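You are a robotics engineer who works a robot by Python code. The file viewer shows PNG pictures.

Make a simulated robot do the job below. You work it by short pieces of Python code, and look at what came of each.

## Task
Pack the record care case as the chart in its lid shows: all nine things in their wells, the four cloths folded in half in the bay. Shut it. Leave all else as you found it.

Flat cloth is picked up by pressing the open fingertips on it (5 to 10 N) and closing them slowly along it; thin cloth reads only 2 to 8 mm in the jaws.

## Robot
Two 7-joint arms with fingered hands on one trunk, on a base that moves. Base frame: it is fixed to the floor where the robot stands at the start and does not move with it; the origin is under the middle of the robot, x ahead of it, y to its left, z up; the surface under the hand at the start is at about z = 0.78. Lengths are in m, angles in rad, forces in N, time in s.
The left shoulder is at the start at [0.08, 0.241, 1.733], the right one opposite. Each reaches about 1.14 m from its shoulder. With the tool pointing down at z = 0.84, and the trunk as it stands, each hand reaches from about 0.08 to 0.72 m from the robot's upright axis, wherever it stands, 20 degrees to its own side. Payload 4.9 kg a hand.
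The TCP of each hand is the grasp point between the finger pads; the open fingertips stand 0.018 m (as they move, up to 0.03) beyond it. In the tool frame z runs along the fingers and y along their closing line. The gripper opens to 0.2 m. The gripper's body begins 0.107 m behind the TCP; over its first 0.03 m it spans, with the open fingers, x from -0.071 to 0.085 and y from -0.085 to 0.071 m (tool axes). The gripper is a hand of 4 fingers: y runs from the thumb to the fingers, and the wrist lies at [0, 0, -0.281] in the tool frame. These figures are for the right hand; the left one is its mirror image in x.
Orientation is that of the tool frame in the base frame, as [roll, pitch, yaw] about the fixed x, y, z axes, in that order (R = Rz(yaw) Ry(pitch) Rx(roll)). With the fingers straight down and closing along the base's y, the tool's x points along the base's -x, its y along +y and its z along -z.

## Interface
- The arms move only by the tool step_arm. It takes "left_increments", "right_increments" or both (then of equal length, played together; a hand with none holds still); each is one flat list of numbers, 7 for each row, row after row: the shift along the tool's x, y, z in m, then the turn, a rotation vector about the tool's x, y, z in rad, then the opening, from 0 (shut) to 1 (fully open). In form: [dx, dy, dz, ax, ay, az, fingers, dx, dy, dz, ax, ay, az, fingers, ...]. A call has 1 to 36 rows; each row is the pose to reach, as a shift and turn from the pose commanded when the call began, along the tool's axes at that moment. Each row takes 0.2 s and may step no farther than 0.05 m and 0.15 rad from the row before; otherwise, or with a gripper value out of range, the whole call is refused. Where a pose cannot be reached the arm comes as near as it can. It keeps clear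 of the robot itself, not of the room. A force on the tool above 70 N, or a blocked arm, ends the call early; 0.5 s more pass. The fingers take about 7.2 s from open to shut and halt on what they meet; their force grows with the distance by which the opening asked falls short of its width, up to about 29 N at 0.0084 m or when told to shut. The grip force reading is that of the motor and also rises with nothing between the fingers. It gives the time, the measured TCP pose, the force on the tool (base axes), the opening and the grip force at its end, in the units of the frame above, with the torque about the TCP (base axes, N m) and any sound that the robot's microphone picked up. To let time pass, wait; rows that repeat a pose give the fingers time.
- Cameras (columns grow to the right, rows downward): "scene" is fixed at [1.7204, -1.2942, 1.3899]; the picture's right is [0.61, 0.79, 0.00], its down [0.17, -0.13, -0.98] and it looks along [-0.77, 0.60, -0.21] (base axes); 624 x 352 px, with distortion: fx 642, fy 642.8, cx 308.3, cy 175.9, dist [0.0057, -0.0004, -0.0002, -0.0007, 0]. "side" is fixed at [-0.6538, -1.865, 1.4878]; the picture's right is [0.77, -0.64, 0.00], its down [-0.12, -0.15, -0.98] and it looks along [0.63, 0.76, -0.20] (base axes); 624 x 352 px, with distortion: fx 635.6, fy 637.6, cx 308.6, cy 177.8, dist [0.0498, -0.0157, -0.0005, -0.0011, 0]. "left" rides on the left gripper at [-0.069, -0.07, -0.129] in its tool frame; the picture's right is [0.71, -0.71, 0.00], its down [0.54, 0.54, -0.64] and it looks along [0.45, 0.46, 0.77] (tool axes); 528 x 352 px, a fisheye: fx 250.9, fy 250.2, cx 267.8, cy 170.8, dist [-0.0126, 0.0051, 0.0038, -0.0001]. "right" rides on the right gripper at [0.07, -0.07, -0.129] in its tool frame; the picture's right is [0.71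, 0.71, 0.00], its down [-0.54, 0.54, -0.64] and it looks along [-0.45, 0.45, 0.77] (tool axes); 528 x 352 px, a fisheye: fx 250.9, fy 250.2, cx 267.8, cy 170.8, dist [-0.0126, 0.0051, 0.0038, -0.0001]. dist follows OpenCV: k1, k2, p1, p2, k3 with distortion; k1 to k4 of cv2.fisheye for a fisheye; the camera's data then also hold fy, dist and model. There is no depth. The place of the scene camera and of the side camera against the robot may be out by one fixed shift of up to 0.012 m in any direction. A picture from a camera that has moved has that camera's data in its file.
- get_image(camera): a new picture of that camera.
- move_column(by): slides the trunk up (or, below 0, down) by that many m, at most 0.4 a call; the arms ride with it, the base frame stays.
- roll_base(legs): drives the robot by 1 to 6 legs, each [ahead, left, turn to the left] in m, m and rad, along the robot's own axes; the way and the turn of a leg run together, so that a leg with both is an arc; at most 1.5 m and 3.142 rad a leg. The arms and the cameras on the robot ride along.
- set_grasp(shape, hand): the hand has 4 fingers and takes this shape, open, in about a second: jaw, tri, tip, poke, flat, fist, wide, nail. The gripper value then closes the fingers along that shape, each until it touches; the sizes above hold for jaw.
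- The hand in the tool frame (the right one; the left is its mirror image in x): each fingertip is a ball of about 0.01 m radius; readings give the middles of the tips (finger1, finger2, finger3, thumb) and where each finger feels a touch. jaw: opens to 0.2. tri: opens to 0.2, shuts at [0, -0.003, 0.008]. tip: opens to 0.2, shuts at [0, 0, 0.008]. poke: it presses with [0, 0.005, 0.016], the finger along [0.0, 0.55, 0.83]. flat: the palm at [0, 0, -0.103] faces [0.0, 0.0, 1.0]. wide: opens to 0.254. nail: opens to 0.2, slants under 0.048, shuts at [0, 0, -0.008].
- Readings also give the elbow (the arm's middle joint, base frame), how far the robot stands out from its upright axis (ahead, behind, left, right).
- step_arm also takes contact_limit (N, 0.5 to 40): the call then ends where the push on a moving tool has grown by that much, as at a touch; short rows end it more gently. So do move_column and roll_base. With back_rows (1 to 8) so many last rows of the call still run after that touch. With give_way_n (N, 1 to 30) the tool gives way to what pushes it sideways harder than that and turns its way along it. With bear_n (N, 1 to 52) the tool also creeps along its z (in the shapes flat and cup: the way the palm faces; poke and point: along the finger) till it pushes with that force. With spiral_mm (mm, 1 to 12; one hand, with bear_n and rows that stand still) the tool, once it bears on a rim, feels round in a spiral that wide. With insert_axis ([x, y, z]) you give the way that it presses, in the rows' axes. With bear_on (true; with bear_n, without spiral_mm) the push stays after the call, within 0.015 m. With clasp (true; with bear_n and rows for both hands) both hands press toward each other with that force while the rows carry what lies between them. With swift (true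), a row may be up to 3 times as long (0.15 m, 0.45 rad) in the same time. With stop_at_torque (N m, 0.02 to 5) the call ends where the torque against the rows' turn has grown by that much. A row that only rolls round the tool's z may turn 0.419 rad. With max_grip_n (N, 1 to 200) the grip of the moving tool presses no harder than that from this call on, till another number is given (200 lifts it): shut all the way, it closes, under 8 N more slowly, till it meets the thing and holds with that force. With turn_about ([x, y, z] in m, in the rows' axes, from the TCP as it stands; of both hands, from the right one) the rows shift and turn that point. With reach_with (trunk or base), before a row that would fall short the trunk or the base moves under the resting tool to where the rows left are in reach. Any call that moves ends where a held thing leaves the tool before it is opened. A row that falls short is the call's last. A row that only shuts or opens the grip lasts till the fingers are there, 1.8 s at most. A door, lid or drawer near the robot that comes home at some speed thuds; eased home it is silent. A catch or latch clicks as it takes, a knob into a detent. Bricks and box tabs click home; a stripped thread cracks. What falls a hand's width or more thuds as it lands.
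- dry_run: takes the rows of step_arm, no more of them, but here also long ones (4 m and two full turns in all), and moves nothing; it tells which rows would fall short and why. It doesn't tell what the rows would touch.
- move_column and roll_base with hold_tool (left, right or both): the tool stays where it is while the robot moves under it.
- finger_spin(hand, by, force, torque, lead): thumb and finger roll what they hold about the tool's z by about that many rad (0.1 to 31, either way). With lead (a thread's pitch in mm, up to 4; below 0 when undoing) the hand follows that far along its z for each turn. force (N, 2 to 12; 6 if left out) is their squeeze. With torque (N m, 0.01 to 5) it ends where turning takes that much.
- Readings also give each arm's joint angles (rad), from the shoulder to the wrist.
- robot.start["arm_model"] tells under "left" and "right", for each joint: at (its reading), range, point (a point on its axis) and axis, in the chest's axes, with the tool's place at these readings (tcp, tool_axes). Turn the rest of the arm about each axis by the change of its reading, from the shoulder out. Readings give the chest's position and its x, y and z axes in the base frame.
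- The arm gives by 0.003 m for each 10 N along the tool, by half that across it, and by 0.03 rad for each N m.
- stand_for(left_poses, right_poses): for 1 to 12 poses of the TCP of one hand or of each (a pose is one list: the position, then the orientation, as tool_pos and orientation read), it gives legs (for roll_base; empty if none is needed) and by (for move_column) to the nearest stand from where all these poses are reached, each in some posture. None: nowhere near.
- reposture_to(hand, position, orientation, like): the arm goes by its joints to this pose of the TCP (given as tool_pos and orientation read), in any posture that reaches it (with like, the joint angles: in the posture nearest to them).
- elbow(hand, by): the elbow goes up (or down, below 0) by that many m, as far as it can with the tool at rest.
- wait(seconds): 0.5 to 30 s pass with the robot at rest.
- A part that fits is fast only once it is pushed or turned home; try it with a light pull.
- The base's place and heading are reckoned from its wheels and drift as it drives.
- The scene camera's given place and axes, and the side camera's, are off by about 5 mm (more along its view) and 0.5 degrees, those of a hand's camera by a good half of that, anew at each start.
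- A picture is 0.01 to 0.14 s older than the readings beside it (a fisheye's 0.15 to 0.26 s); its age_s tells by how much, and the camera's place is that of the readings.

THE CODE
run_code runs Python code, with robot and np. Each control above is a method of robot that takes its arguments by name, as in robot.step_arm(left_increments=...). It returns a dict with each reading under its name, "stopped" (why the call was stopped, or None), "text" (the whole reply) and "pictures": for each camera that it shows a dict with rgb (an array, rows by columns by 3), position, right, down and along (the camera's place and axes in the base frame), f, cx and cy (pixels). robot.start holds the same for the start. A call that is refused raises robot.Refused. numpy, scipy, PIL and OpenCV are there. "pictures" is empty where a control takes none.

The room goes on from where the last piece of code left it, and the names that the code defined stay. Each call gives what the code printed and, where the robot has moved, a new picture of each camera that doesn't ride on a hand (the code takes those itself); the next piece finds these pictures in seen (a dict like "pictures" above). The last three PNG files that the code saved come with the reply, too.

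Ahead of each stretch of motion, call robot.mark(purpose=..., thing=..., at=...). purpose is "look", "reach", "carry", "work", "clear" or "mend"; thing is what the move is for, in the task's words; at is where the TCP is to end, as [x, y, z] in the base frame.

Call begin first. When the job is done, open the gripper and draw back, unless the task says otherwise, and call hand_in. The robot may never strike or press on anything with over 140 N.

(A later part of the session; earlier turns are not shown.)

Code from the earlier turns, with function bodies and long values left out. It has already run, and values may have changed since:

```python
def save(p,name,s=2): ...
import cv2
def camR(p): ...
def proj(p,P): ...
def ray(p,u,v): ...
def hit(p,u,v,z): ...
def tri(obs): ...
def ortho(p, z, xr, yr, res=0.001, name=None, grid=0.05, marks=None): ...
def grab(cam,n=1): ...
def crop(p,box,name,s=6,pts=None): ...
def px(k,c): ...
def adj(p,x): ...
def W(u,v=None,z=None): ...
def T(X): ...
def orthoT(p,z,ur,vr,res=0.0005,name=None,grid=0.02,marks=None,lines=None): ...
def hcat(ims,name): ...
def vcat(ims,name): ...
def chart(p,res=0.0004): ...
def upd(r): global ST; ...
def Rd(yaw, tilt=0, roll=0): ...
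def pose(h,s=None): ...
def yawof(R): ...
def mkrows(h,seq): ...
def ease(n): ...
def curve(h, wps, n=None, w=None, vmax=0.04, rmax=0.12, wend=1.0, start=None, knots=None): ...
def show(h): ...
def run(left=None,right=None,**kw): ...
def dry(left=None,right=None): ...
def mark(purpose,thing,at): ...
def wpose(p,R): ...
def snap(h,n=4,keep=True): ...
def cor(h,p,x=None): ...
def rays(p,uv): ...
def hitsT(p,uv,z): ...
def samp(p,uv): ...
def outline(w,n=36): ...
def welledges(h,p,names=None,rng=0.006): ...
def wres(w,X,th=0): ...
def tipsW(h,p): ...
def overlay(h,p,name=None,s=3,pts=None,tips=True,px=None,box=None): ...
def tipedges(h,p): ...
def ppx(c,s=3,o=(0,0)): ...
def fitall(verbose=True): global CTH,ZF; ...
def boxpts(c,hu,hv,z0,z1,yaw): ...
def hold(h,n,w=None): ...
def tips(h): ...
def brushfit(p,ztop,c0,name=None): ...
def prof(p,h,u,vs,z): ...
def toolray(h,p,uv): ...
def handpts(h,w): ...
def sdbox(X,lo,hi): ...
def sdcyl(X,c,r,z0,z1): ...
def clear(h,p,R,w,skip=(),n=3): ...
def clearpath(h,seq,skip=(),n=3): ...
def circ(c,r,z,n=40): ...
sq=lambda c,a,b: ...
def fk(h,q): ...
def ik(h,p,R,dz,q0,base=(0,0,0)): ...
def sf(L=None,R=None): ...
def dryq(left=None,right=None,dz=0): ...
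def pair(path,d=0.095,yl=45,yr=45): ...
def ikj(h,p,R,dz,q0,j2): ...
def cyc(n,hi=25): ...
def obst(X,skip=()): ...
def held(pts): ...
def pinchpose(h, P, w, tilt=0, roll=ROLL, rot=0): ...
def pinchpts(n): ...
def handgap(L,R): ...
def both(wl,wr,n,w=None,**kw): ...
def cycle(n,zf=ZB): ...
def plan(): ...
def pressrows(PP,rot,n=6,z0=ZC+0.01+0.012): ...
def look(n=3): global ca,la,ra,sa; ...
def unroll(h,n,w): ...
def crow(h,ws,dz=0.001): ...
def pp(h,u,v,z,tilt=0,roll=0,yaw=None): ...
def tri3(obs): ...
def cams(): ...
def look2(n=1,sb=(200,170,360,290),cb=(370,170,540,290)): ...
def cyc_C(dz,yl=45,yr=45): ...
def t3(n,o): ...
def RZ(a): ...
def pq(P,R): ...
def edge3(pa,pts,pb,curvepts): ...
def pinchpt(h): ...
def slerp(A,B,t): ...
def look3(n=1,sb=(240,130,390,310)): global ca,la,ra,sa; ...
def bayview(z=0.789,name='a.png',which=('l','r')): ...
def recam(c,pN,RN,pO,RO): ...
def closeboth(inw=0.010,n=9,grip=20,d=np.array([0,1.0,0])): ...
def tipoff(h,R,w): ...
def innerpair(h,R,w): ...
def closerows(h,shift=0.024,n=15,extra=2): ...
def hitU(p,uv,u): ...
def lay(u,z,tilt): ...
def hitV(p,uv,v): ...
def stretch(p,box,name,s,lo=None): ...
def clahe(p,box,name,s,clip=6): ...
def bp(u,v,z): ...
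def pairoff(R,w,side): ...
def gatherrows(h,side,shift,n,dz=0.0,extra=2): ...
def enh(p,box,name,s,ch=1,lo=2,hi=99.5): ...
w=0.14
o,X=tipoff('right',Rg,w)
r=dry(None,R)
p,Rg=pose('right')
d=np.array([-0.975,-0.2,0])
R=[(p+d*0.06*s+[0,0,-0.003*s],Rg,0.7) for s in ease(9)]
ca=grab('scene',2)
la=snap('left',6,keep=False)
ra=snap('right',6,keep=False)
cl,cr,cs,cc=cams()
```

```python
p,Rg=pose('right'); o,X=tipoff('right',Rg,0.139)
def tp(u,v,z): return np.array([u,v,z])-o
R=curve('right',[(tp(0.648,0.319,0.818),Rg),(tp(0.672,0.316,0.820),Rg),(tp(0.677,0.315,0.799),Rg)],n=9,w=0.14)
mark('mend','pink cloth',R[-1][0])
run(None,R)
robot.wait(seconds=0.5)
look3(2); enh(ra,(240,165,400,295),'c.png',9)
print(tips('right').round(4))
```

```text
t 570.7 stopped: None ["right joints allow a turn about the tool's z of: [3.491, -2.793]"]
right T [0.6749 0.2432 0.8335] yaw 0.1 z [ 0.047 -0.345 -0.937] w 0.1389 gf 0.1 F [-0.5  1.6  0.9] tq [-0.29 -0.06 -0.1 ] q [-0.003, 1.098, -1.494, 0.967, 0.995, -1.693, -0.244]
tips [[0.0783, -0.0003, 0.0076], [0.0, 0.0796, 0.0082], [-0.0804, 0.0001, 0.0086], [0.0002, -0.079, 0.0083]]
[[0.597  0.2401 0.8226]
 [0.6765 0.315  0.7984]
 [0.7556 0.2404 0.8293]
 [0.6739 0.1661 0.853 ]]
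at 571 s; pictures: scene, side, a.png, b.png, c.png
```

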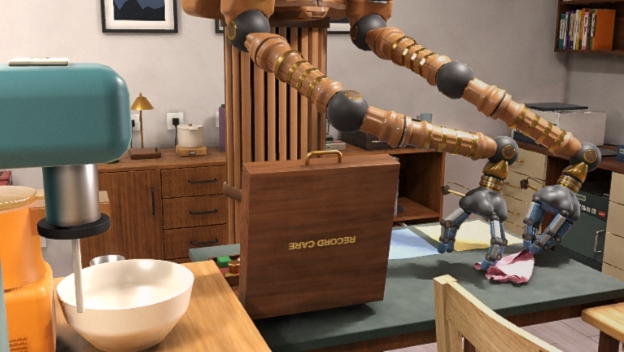

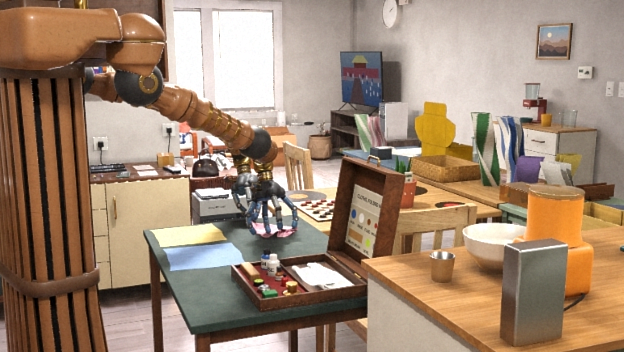

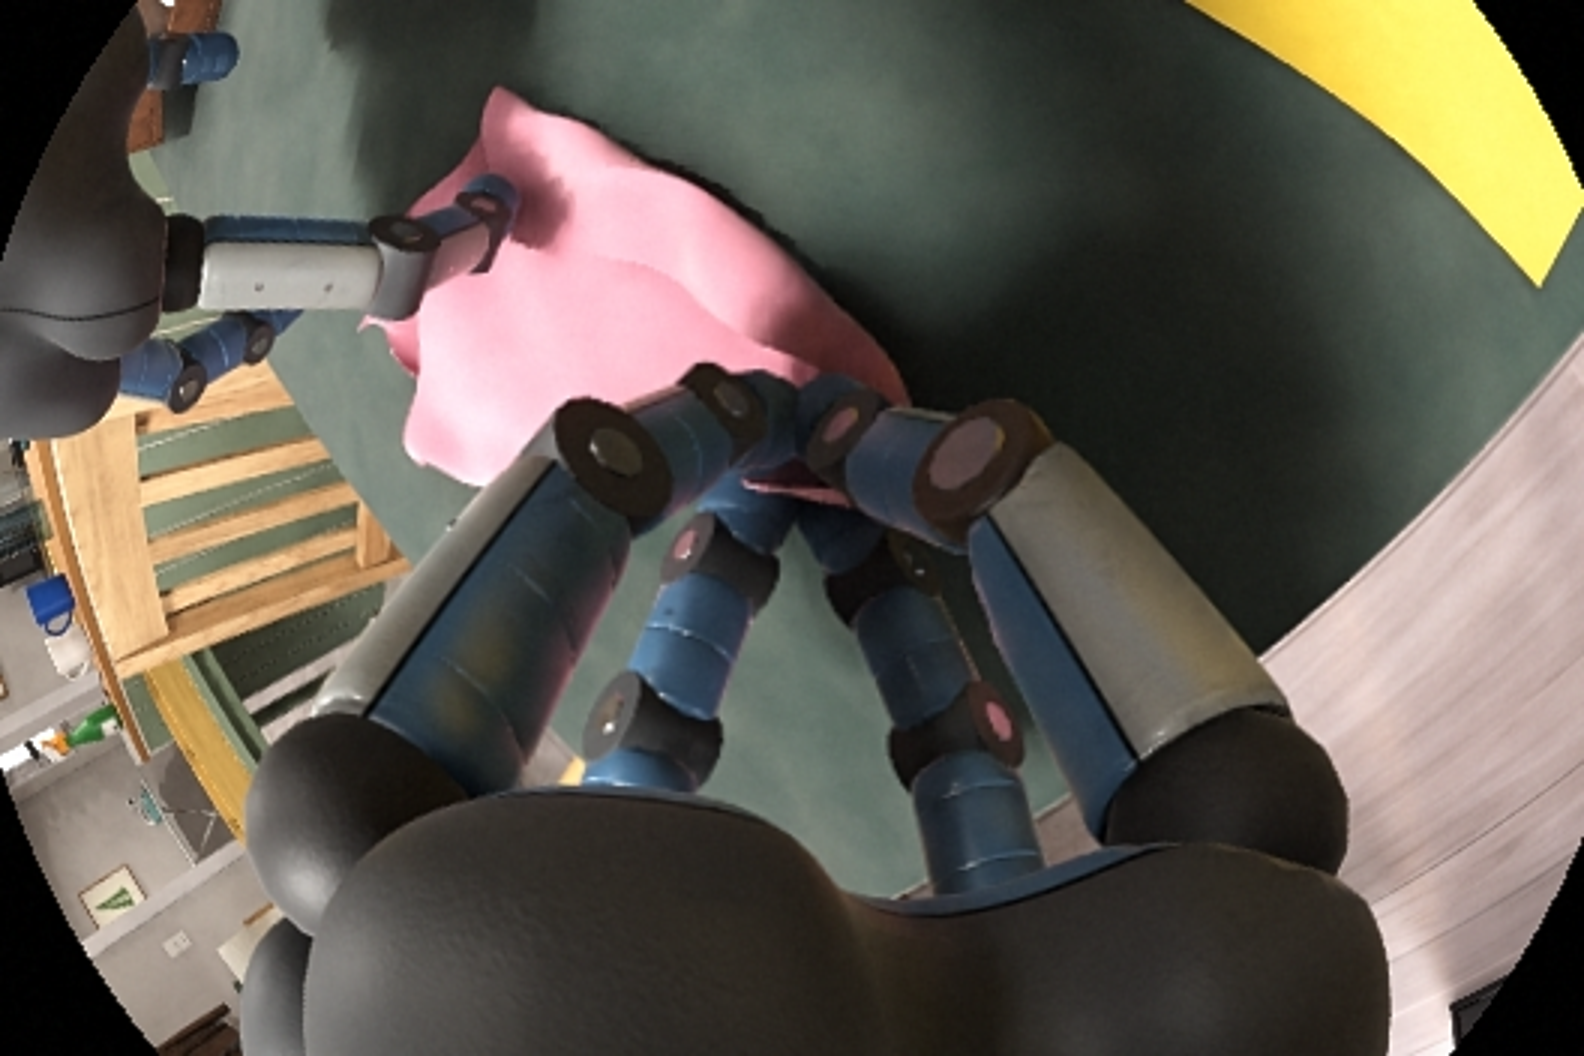

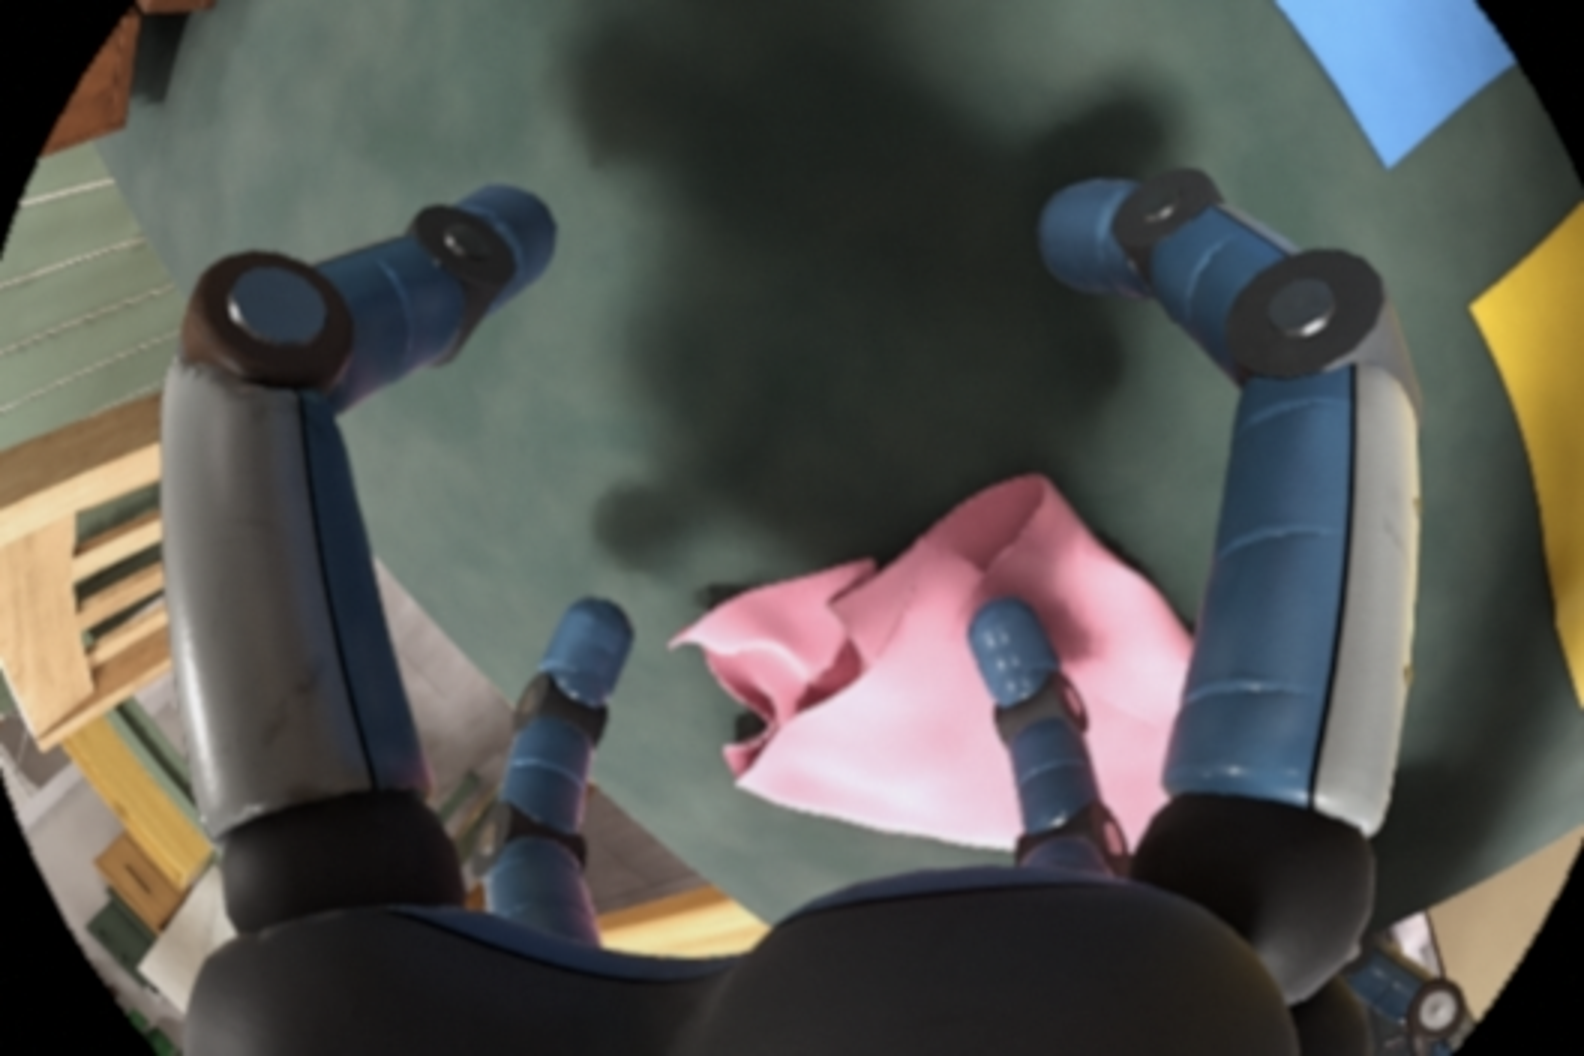

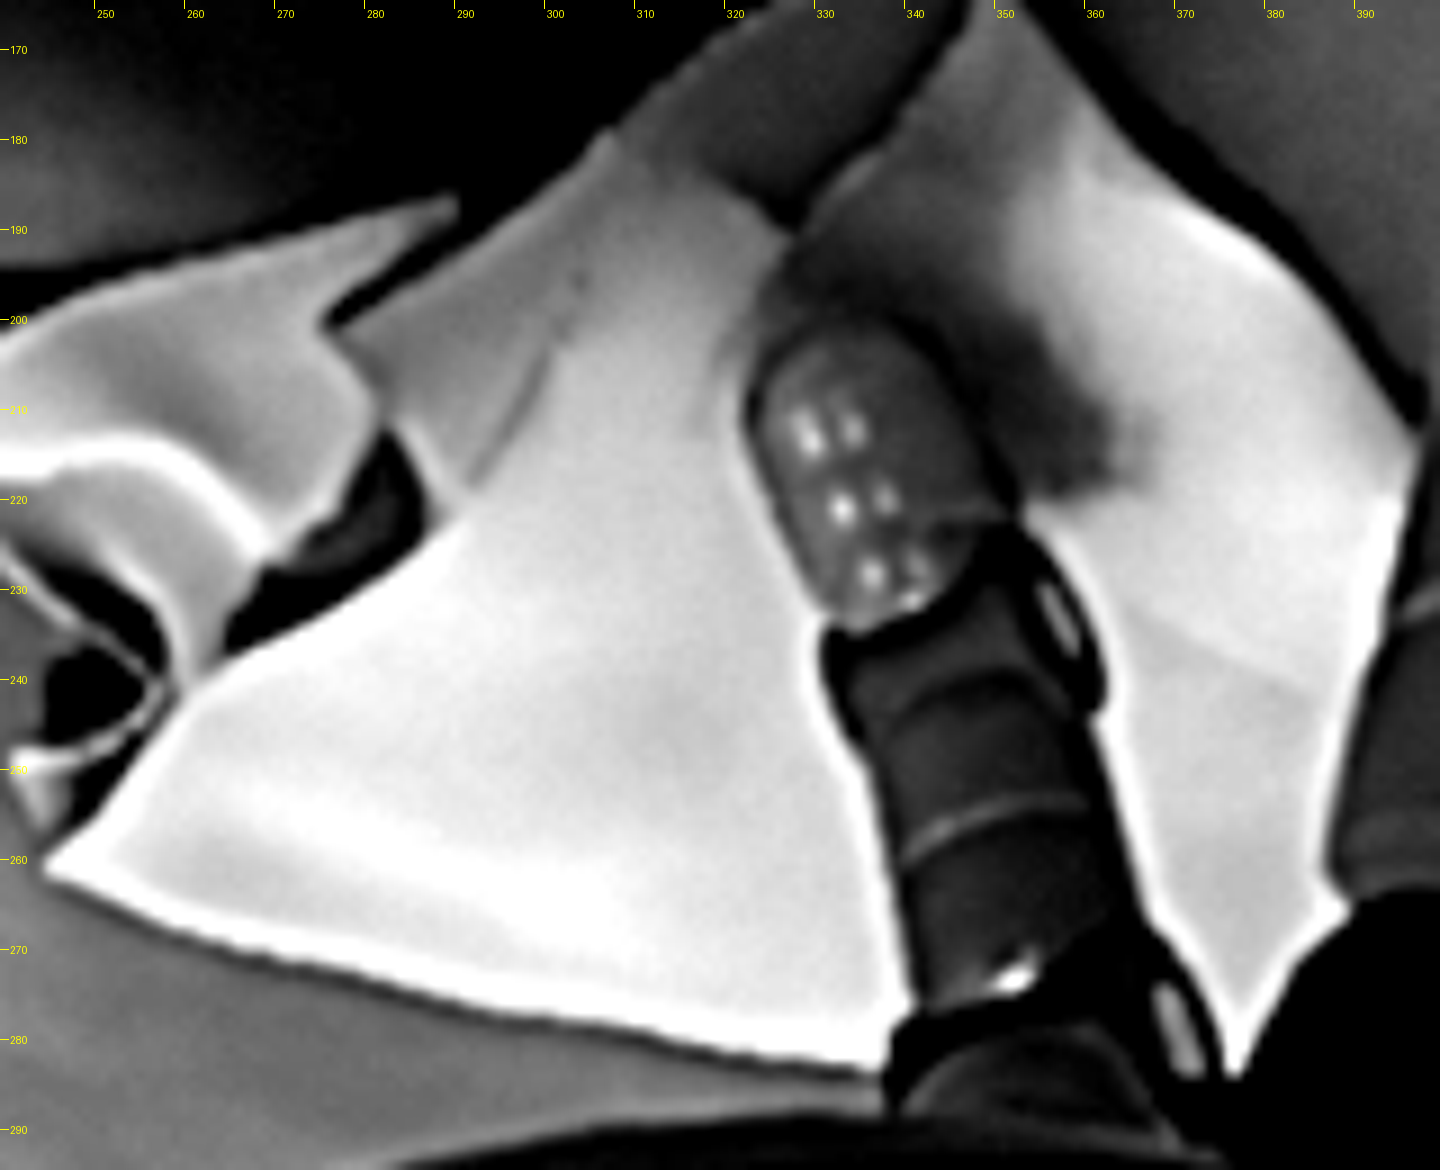

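```python
p,Rg=pose('right')
d=np.array([-0.975,-0.2,0]); dz=np.array([0,0,-0.003])
R=[(p+dz,Rg,0.7)]*3+[(p+dz+d*0.10*s,Rg,0.7) for s in ease(14)]
mark('mend','pink cloth',R[-1][0])
run(None,R,bear_n=4)
robot.wait(seconds=0.5)
look3(2); ca=grab('scene',2); crop(ca,(440,220,550,295),'c.png',12)
print(tips('right').round(4))
```

```text
t 575.1 stopped: None ['right_touch: [-, [0.0053, 0.0835, 0.019], -, -]', "right joints allow a turn about the tool's z of: [3.316, -2.967]"]
right T [0.5787 0.2211 0.8256] yaw -0.4 z [ 0.048 -0.331 -0.943] w 0.1404 gf 0.1 F [2.9 3.  4.6] tq [ 0.4   0.02 -0.34] q [0.131, 0.986, -1.532, 1.333, 0.925, -1.805, -0.023]
tips [[0.0783, -0.0003, 0.0076], [-0.0007, 0.0817, 0.0076], [-0.0804, 0.0001, 0.0086], [0.0002, -0.079, 0.0083]]
[[0.5009 0.2188 0.8143]
 [0.5818 0.2956 0.7915]
 [0.6594 0.2177 0.8218]
 [0.577  0.1438 0.8438]]
at 576 s; pictures: scene, side, a.png, b.png, c.png
```

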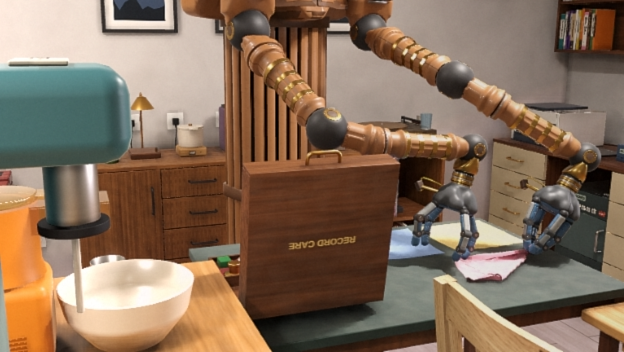

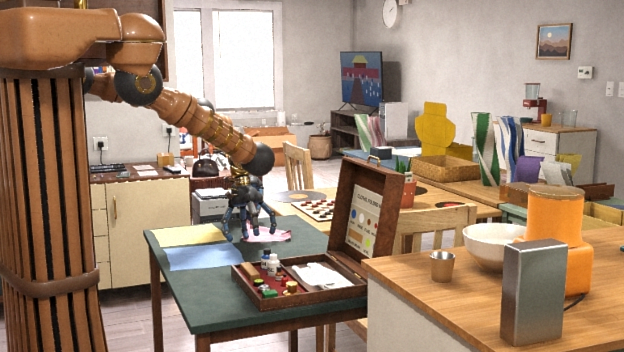

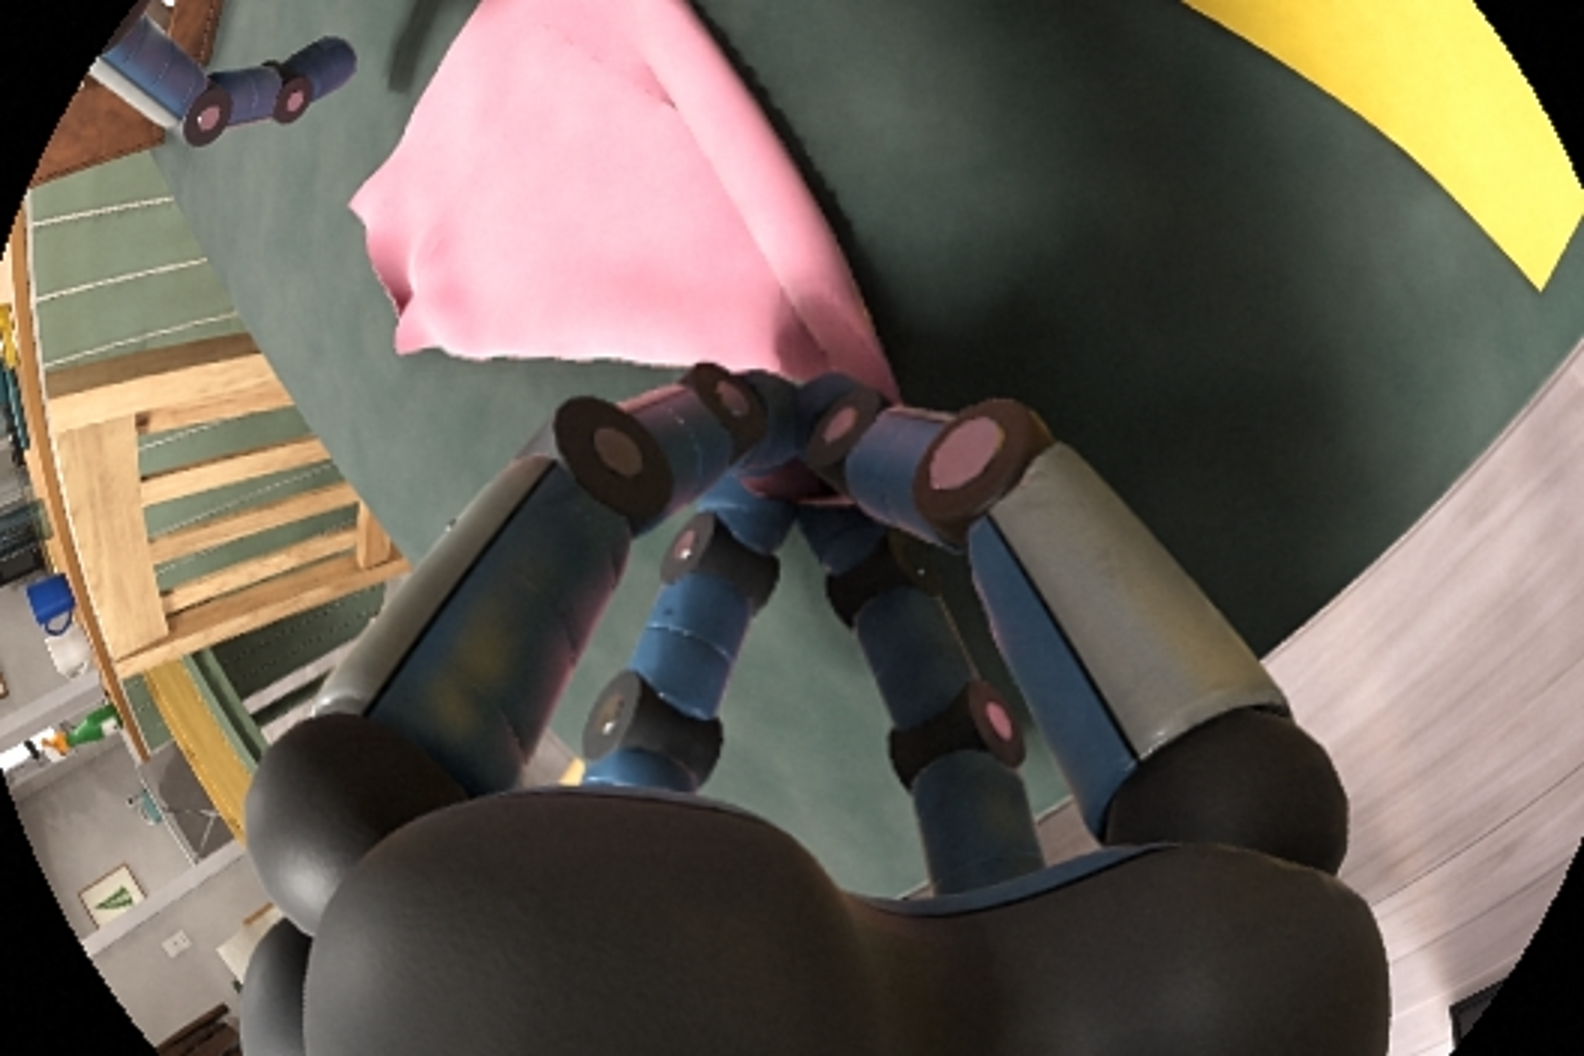

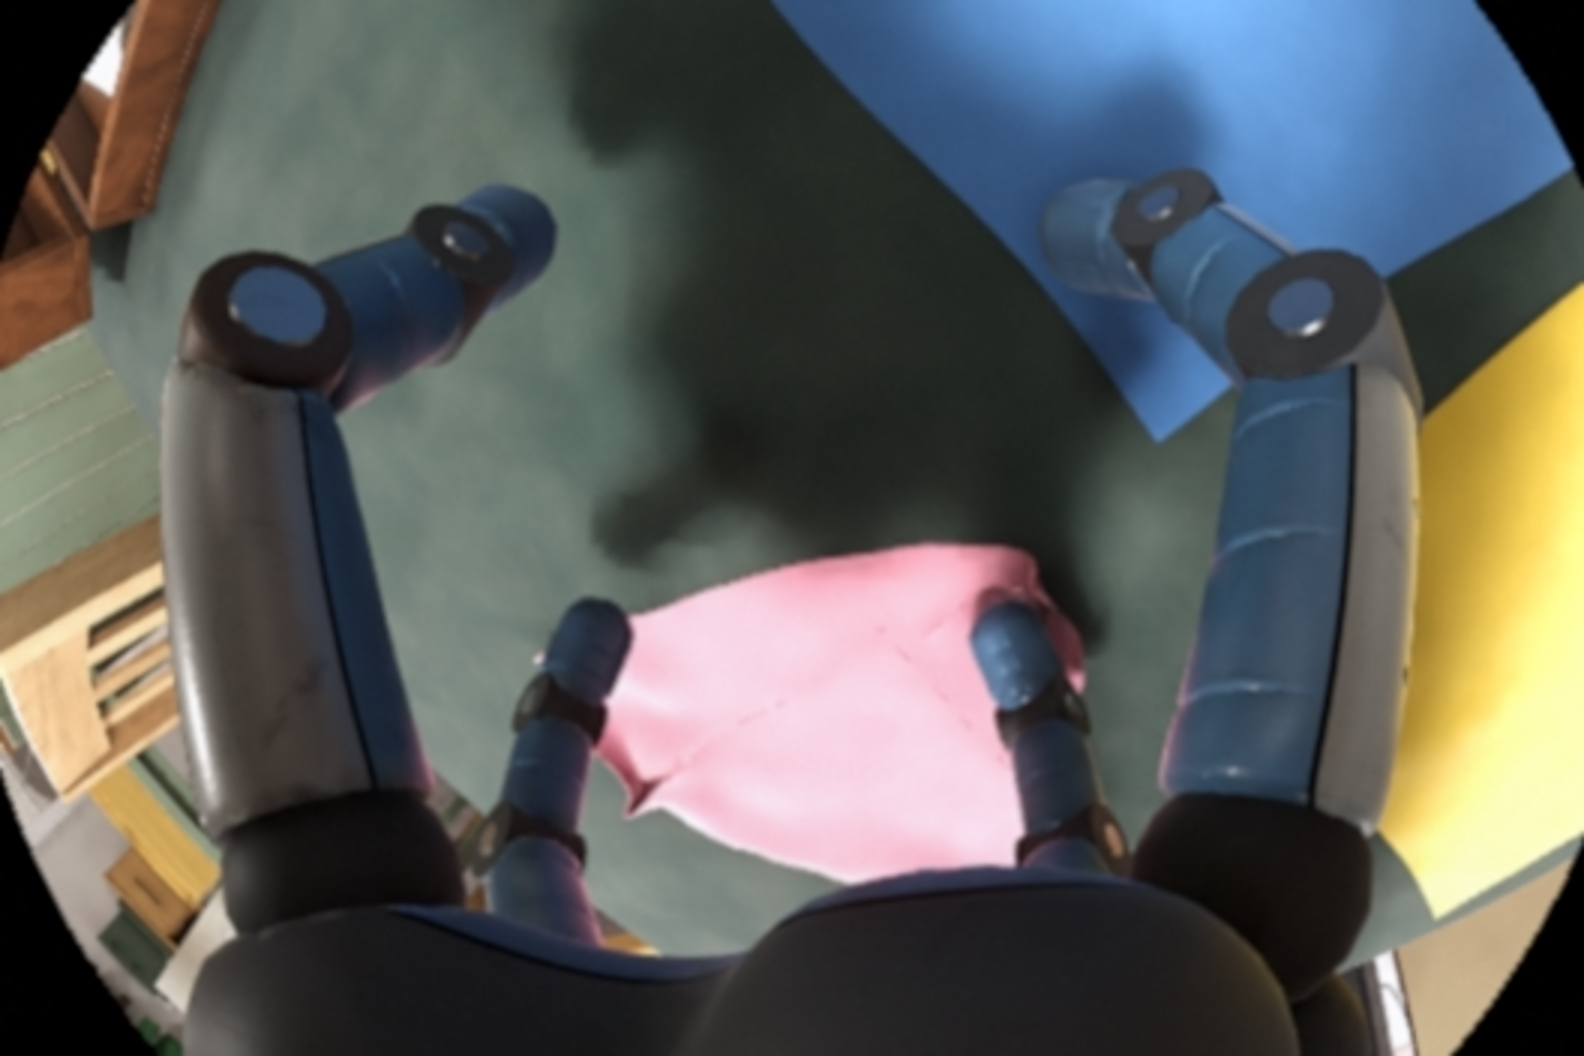

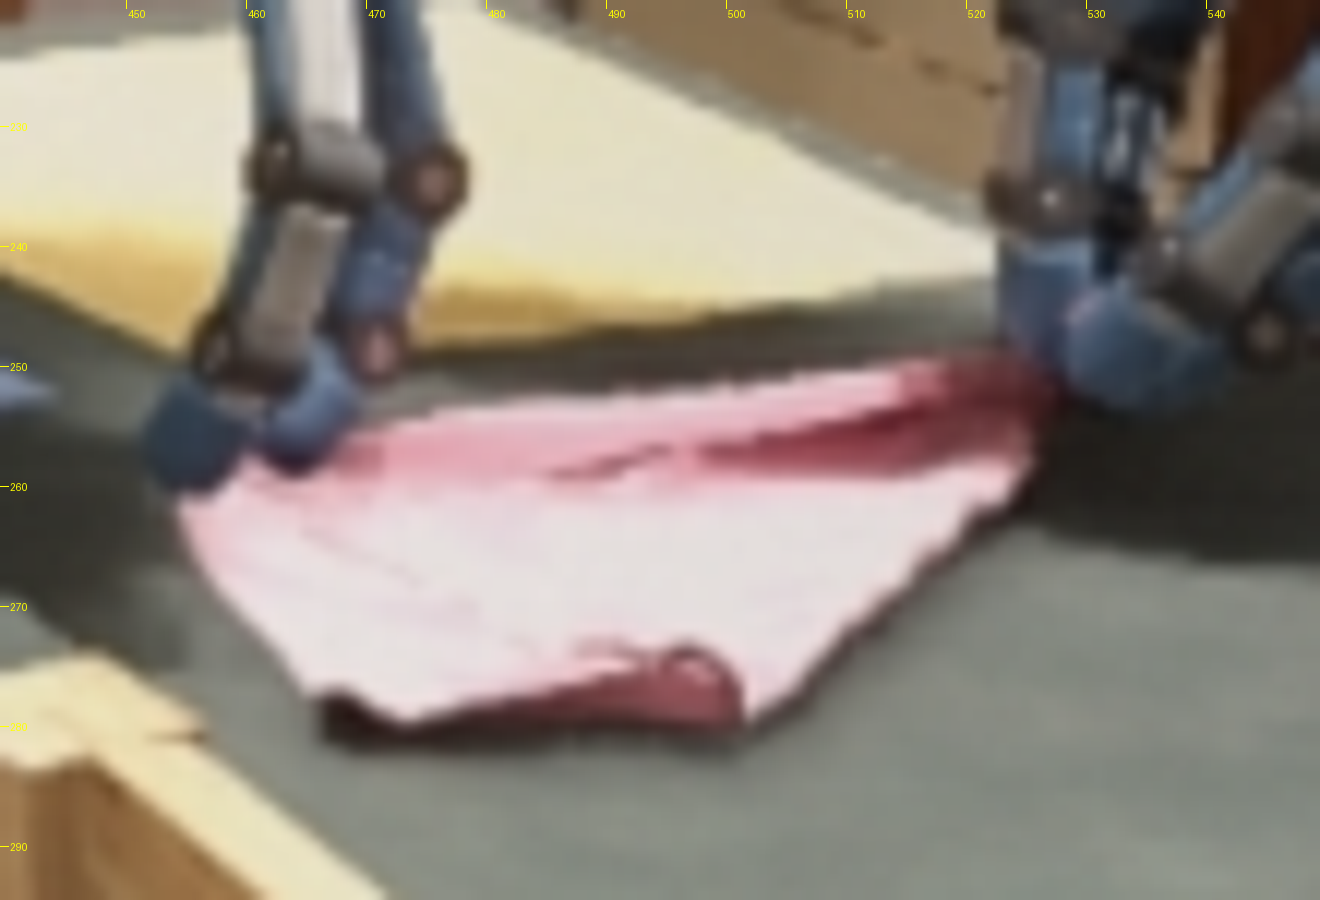

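```python
la=snap('left',6,keep=False); ra=snap('right',6,keep=False)
cl,cr,cs,cc=cams()
enh(ra,(170,170,380,300),'a.png',7,lo=30)
enh(la,(110,0,310,135),'b.png',7,lo=20)
def gray(p,lo=30):
    q=dict(p); g=p['rgb'][...,1].astype(float); m=(p['rgb'][...,0].astype(int)>p['rgb'][...,1].astype(int)+25)&(p['rgb'][...,2].astype(int)>p['rgb'][...,1].astype(int))
    a,b=np.percentile(g[m],[lo,99.5]); g=np.clip((g-a)/(b-a)*0.7+0.2,0,1)*255
    g=np.clip(g+1.5*(g-cv2.GaussianBlur(g,(0,0),2.0)),0,255); q['rgb']=np.dstack([g]*3).astype(np.uint8); return q
hcat([orthoT(gray(c),0.786,(0.54,0.84),(0.22,0.50),0.00035) for c in (cl,cr)],'c.png')
```

```text
at 576 s; pictures: a.png, b.png, c.png
```

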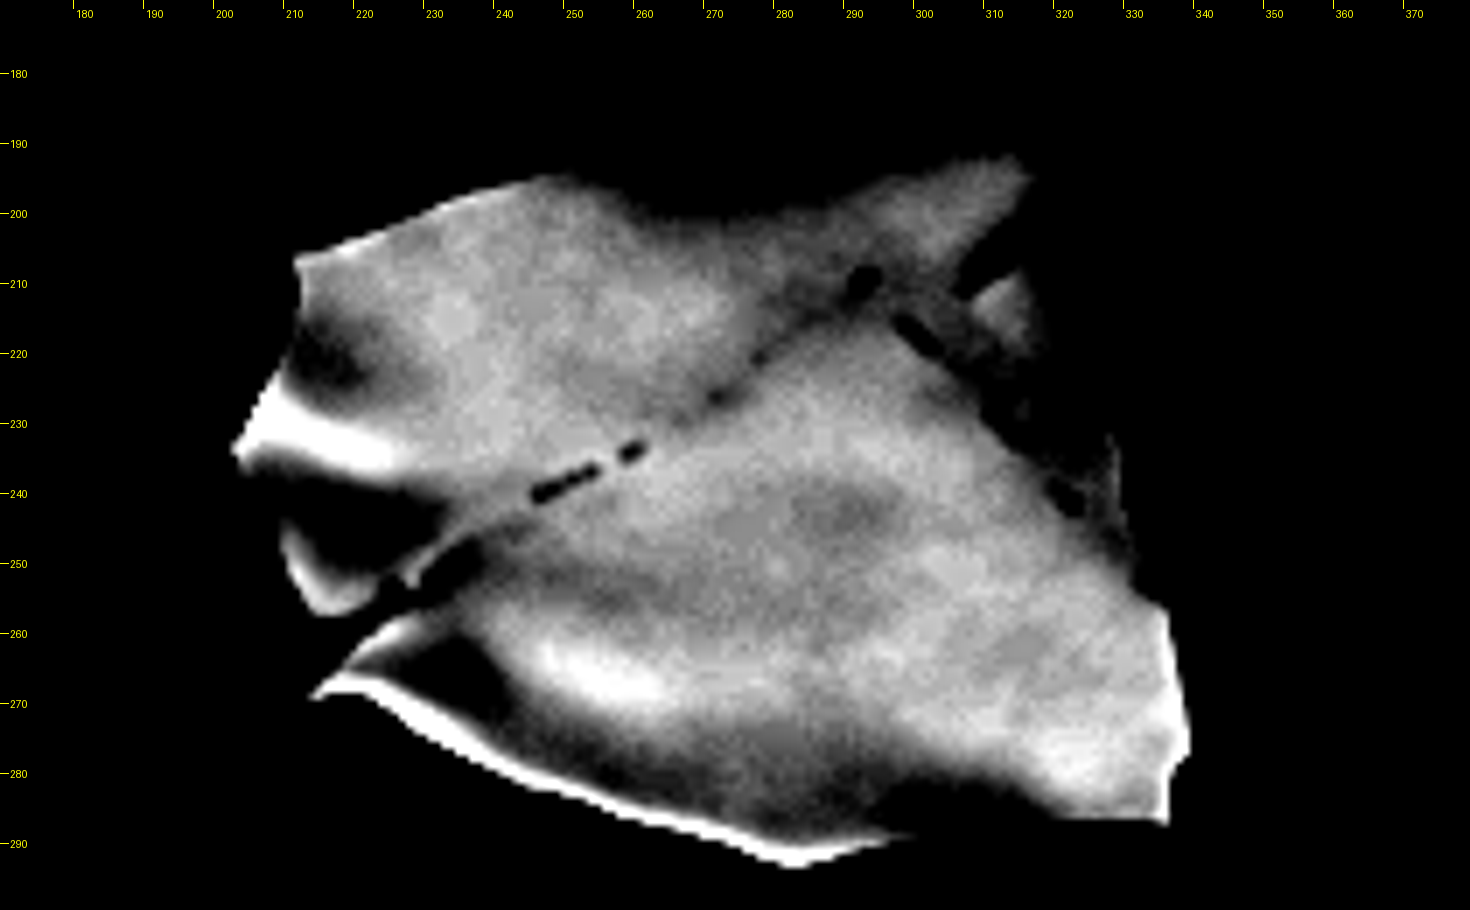

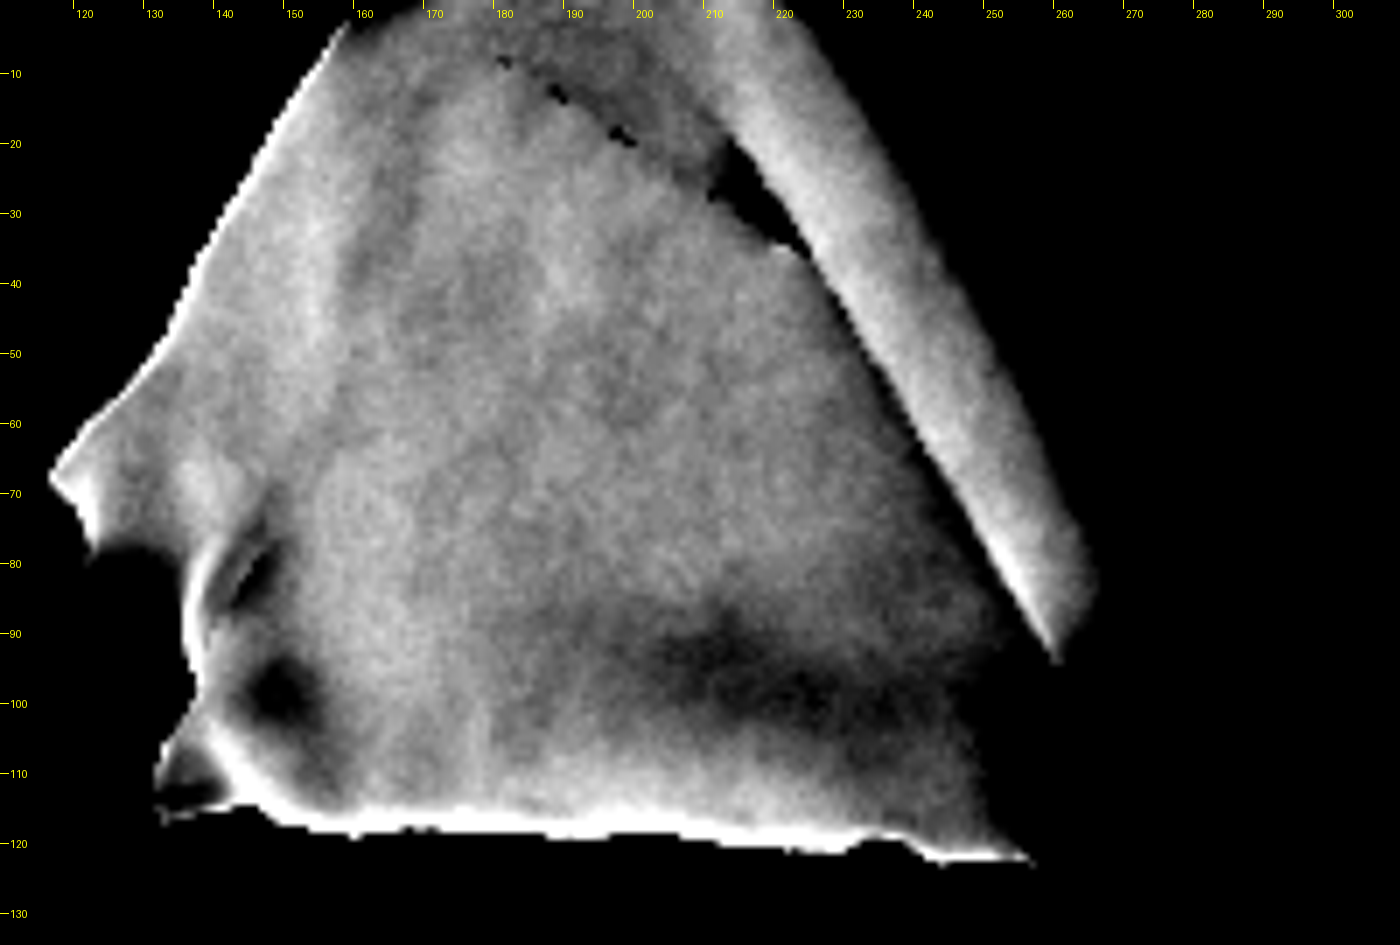

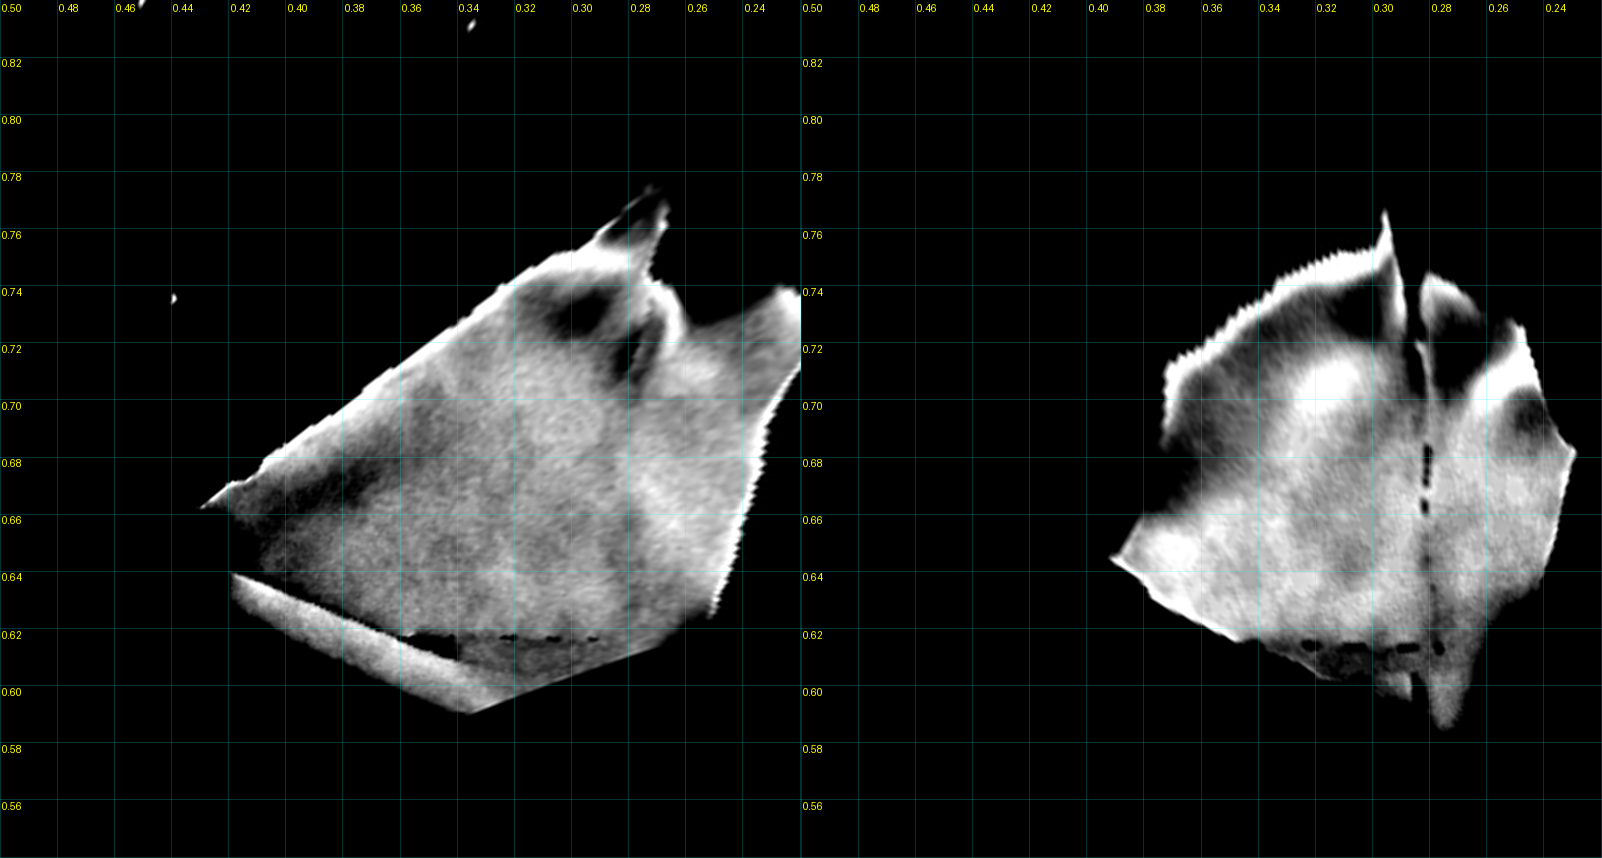

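```python
p,Rg=pose('right'); o,X=tipoff('right',Rg,0.14)
def tp(u,v,z): return np.array([u,v,z])-o
R=curve('right',[(tp(0.580,0.296,0.7945),Rg),(tp(0.555,0.303,0.7945),Rg),(tp(0.540,0.307,0.803),Rg),(tp(0.555,0.30,0.86),Rg)],n=14,w=0.14,knots=[0,0.12,0.45,0.62,1])
pl,Rl=pose('left')
L=curve('left',[(pl+[-0.015,-0.008,-0.004],Rl)],n=14,w=0.0)
mark('mend','pink cloth',R[-1][0])
run(L,R)
robot.wait(seconds=0.6)
look3(2); ca=grab('scene',2); crop(ca,(430,220,550,295),'c.png',12)
```

```text
t 579.2 stopped: None ["left joints allow a turn about the tool's z of: [0.349, -4.363]", "right joints allow a turn about the tool's z of: [2.967, -3.142]"]
left T [0.6407 0.4594 0.8248] yaw -107.5 z [ 0.003 -0.543 -0.84 ] w 0.0 gf 12.1 F [-1.2  0.2  0.1] tq [ 0.19 -0.13  0.2 ] q [-0.251, 1.323, 2.059, 0.963, -1.368, -1.543, -1.408]
right T [0.552  0.2275 0.8922] yaw 0.1 z [ 0.047 -0.345 -0.937] w 0.1393 gf 0.0 F [-0.6  0.6 -1.2] tq [-0.2  -0.1  -0.04] q [0.127, 1.182, -1.676, 1.468, 1.185, -1.789, 0.14]
at 580 s; pictures: scene, side, a.png, b.png, c.png
```

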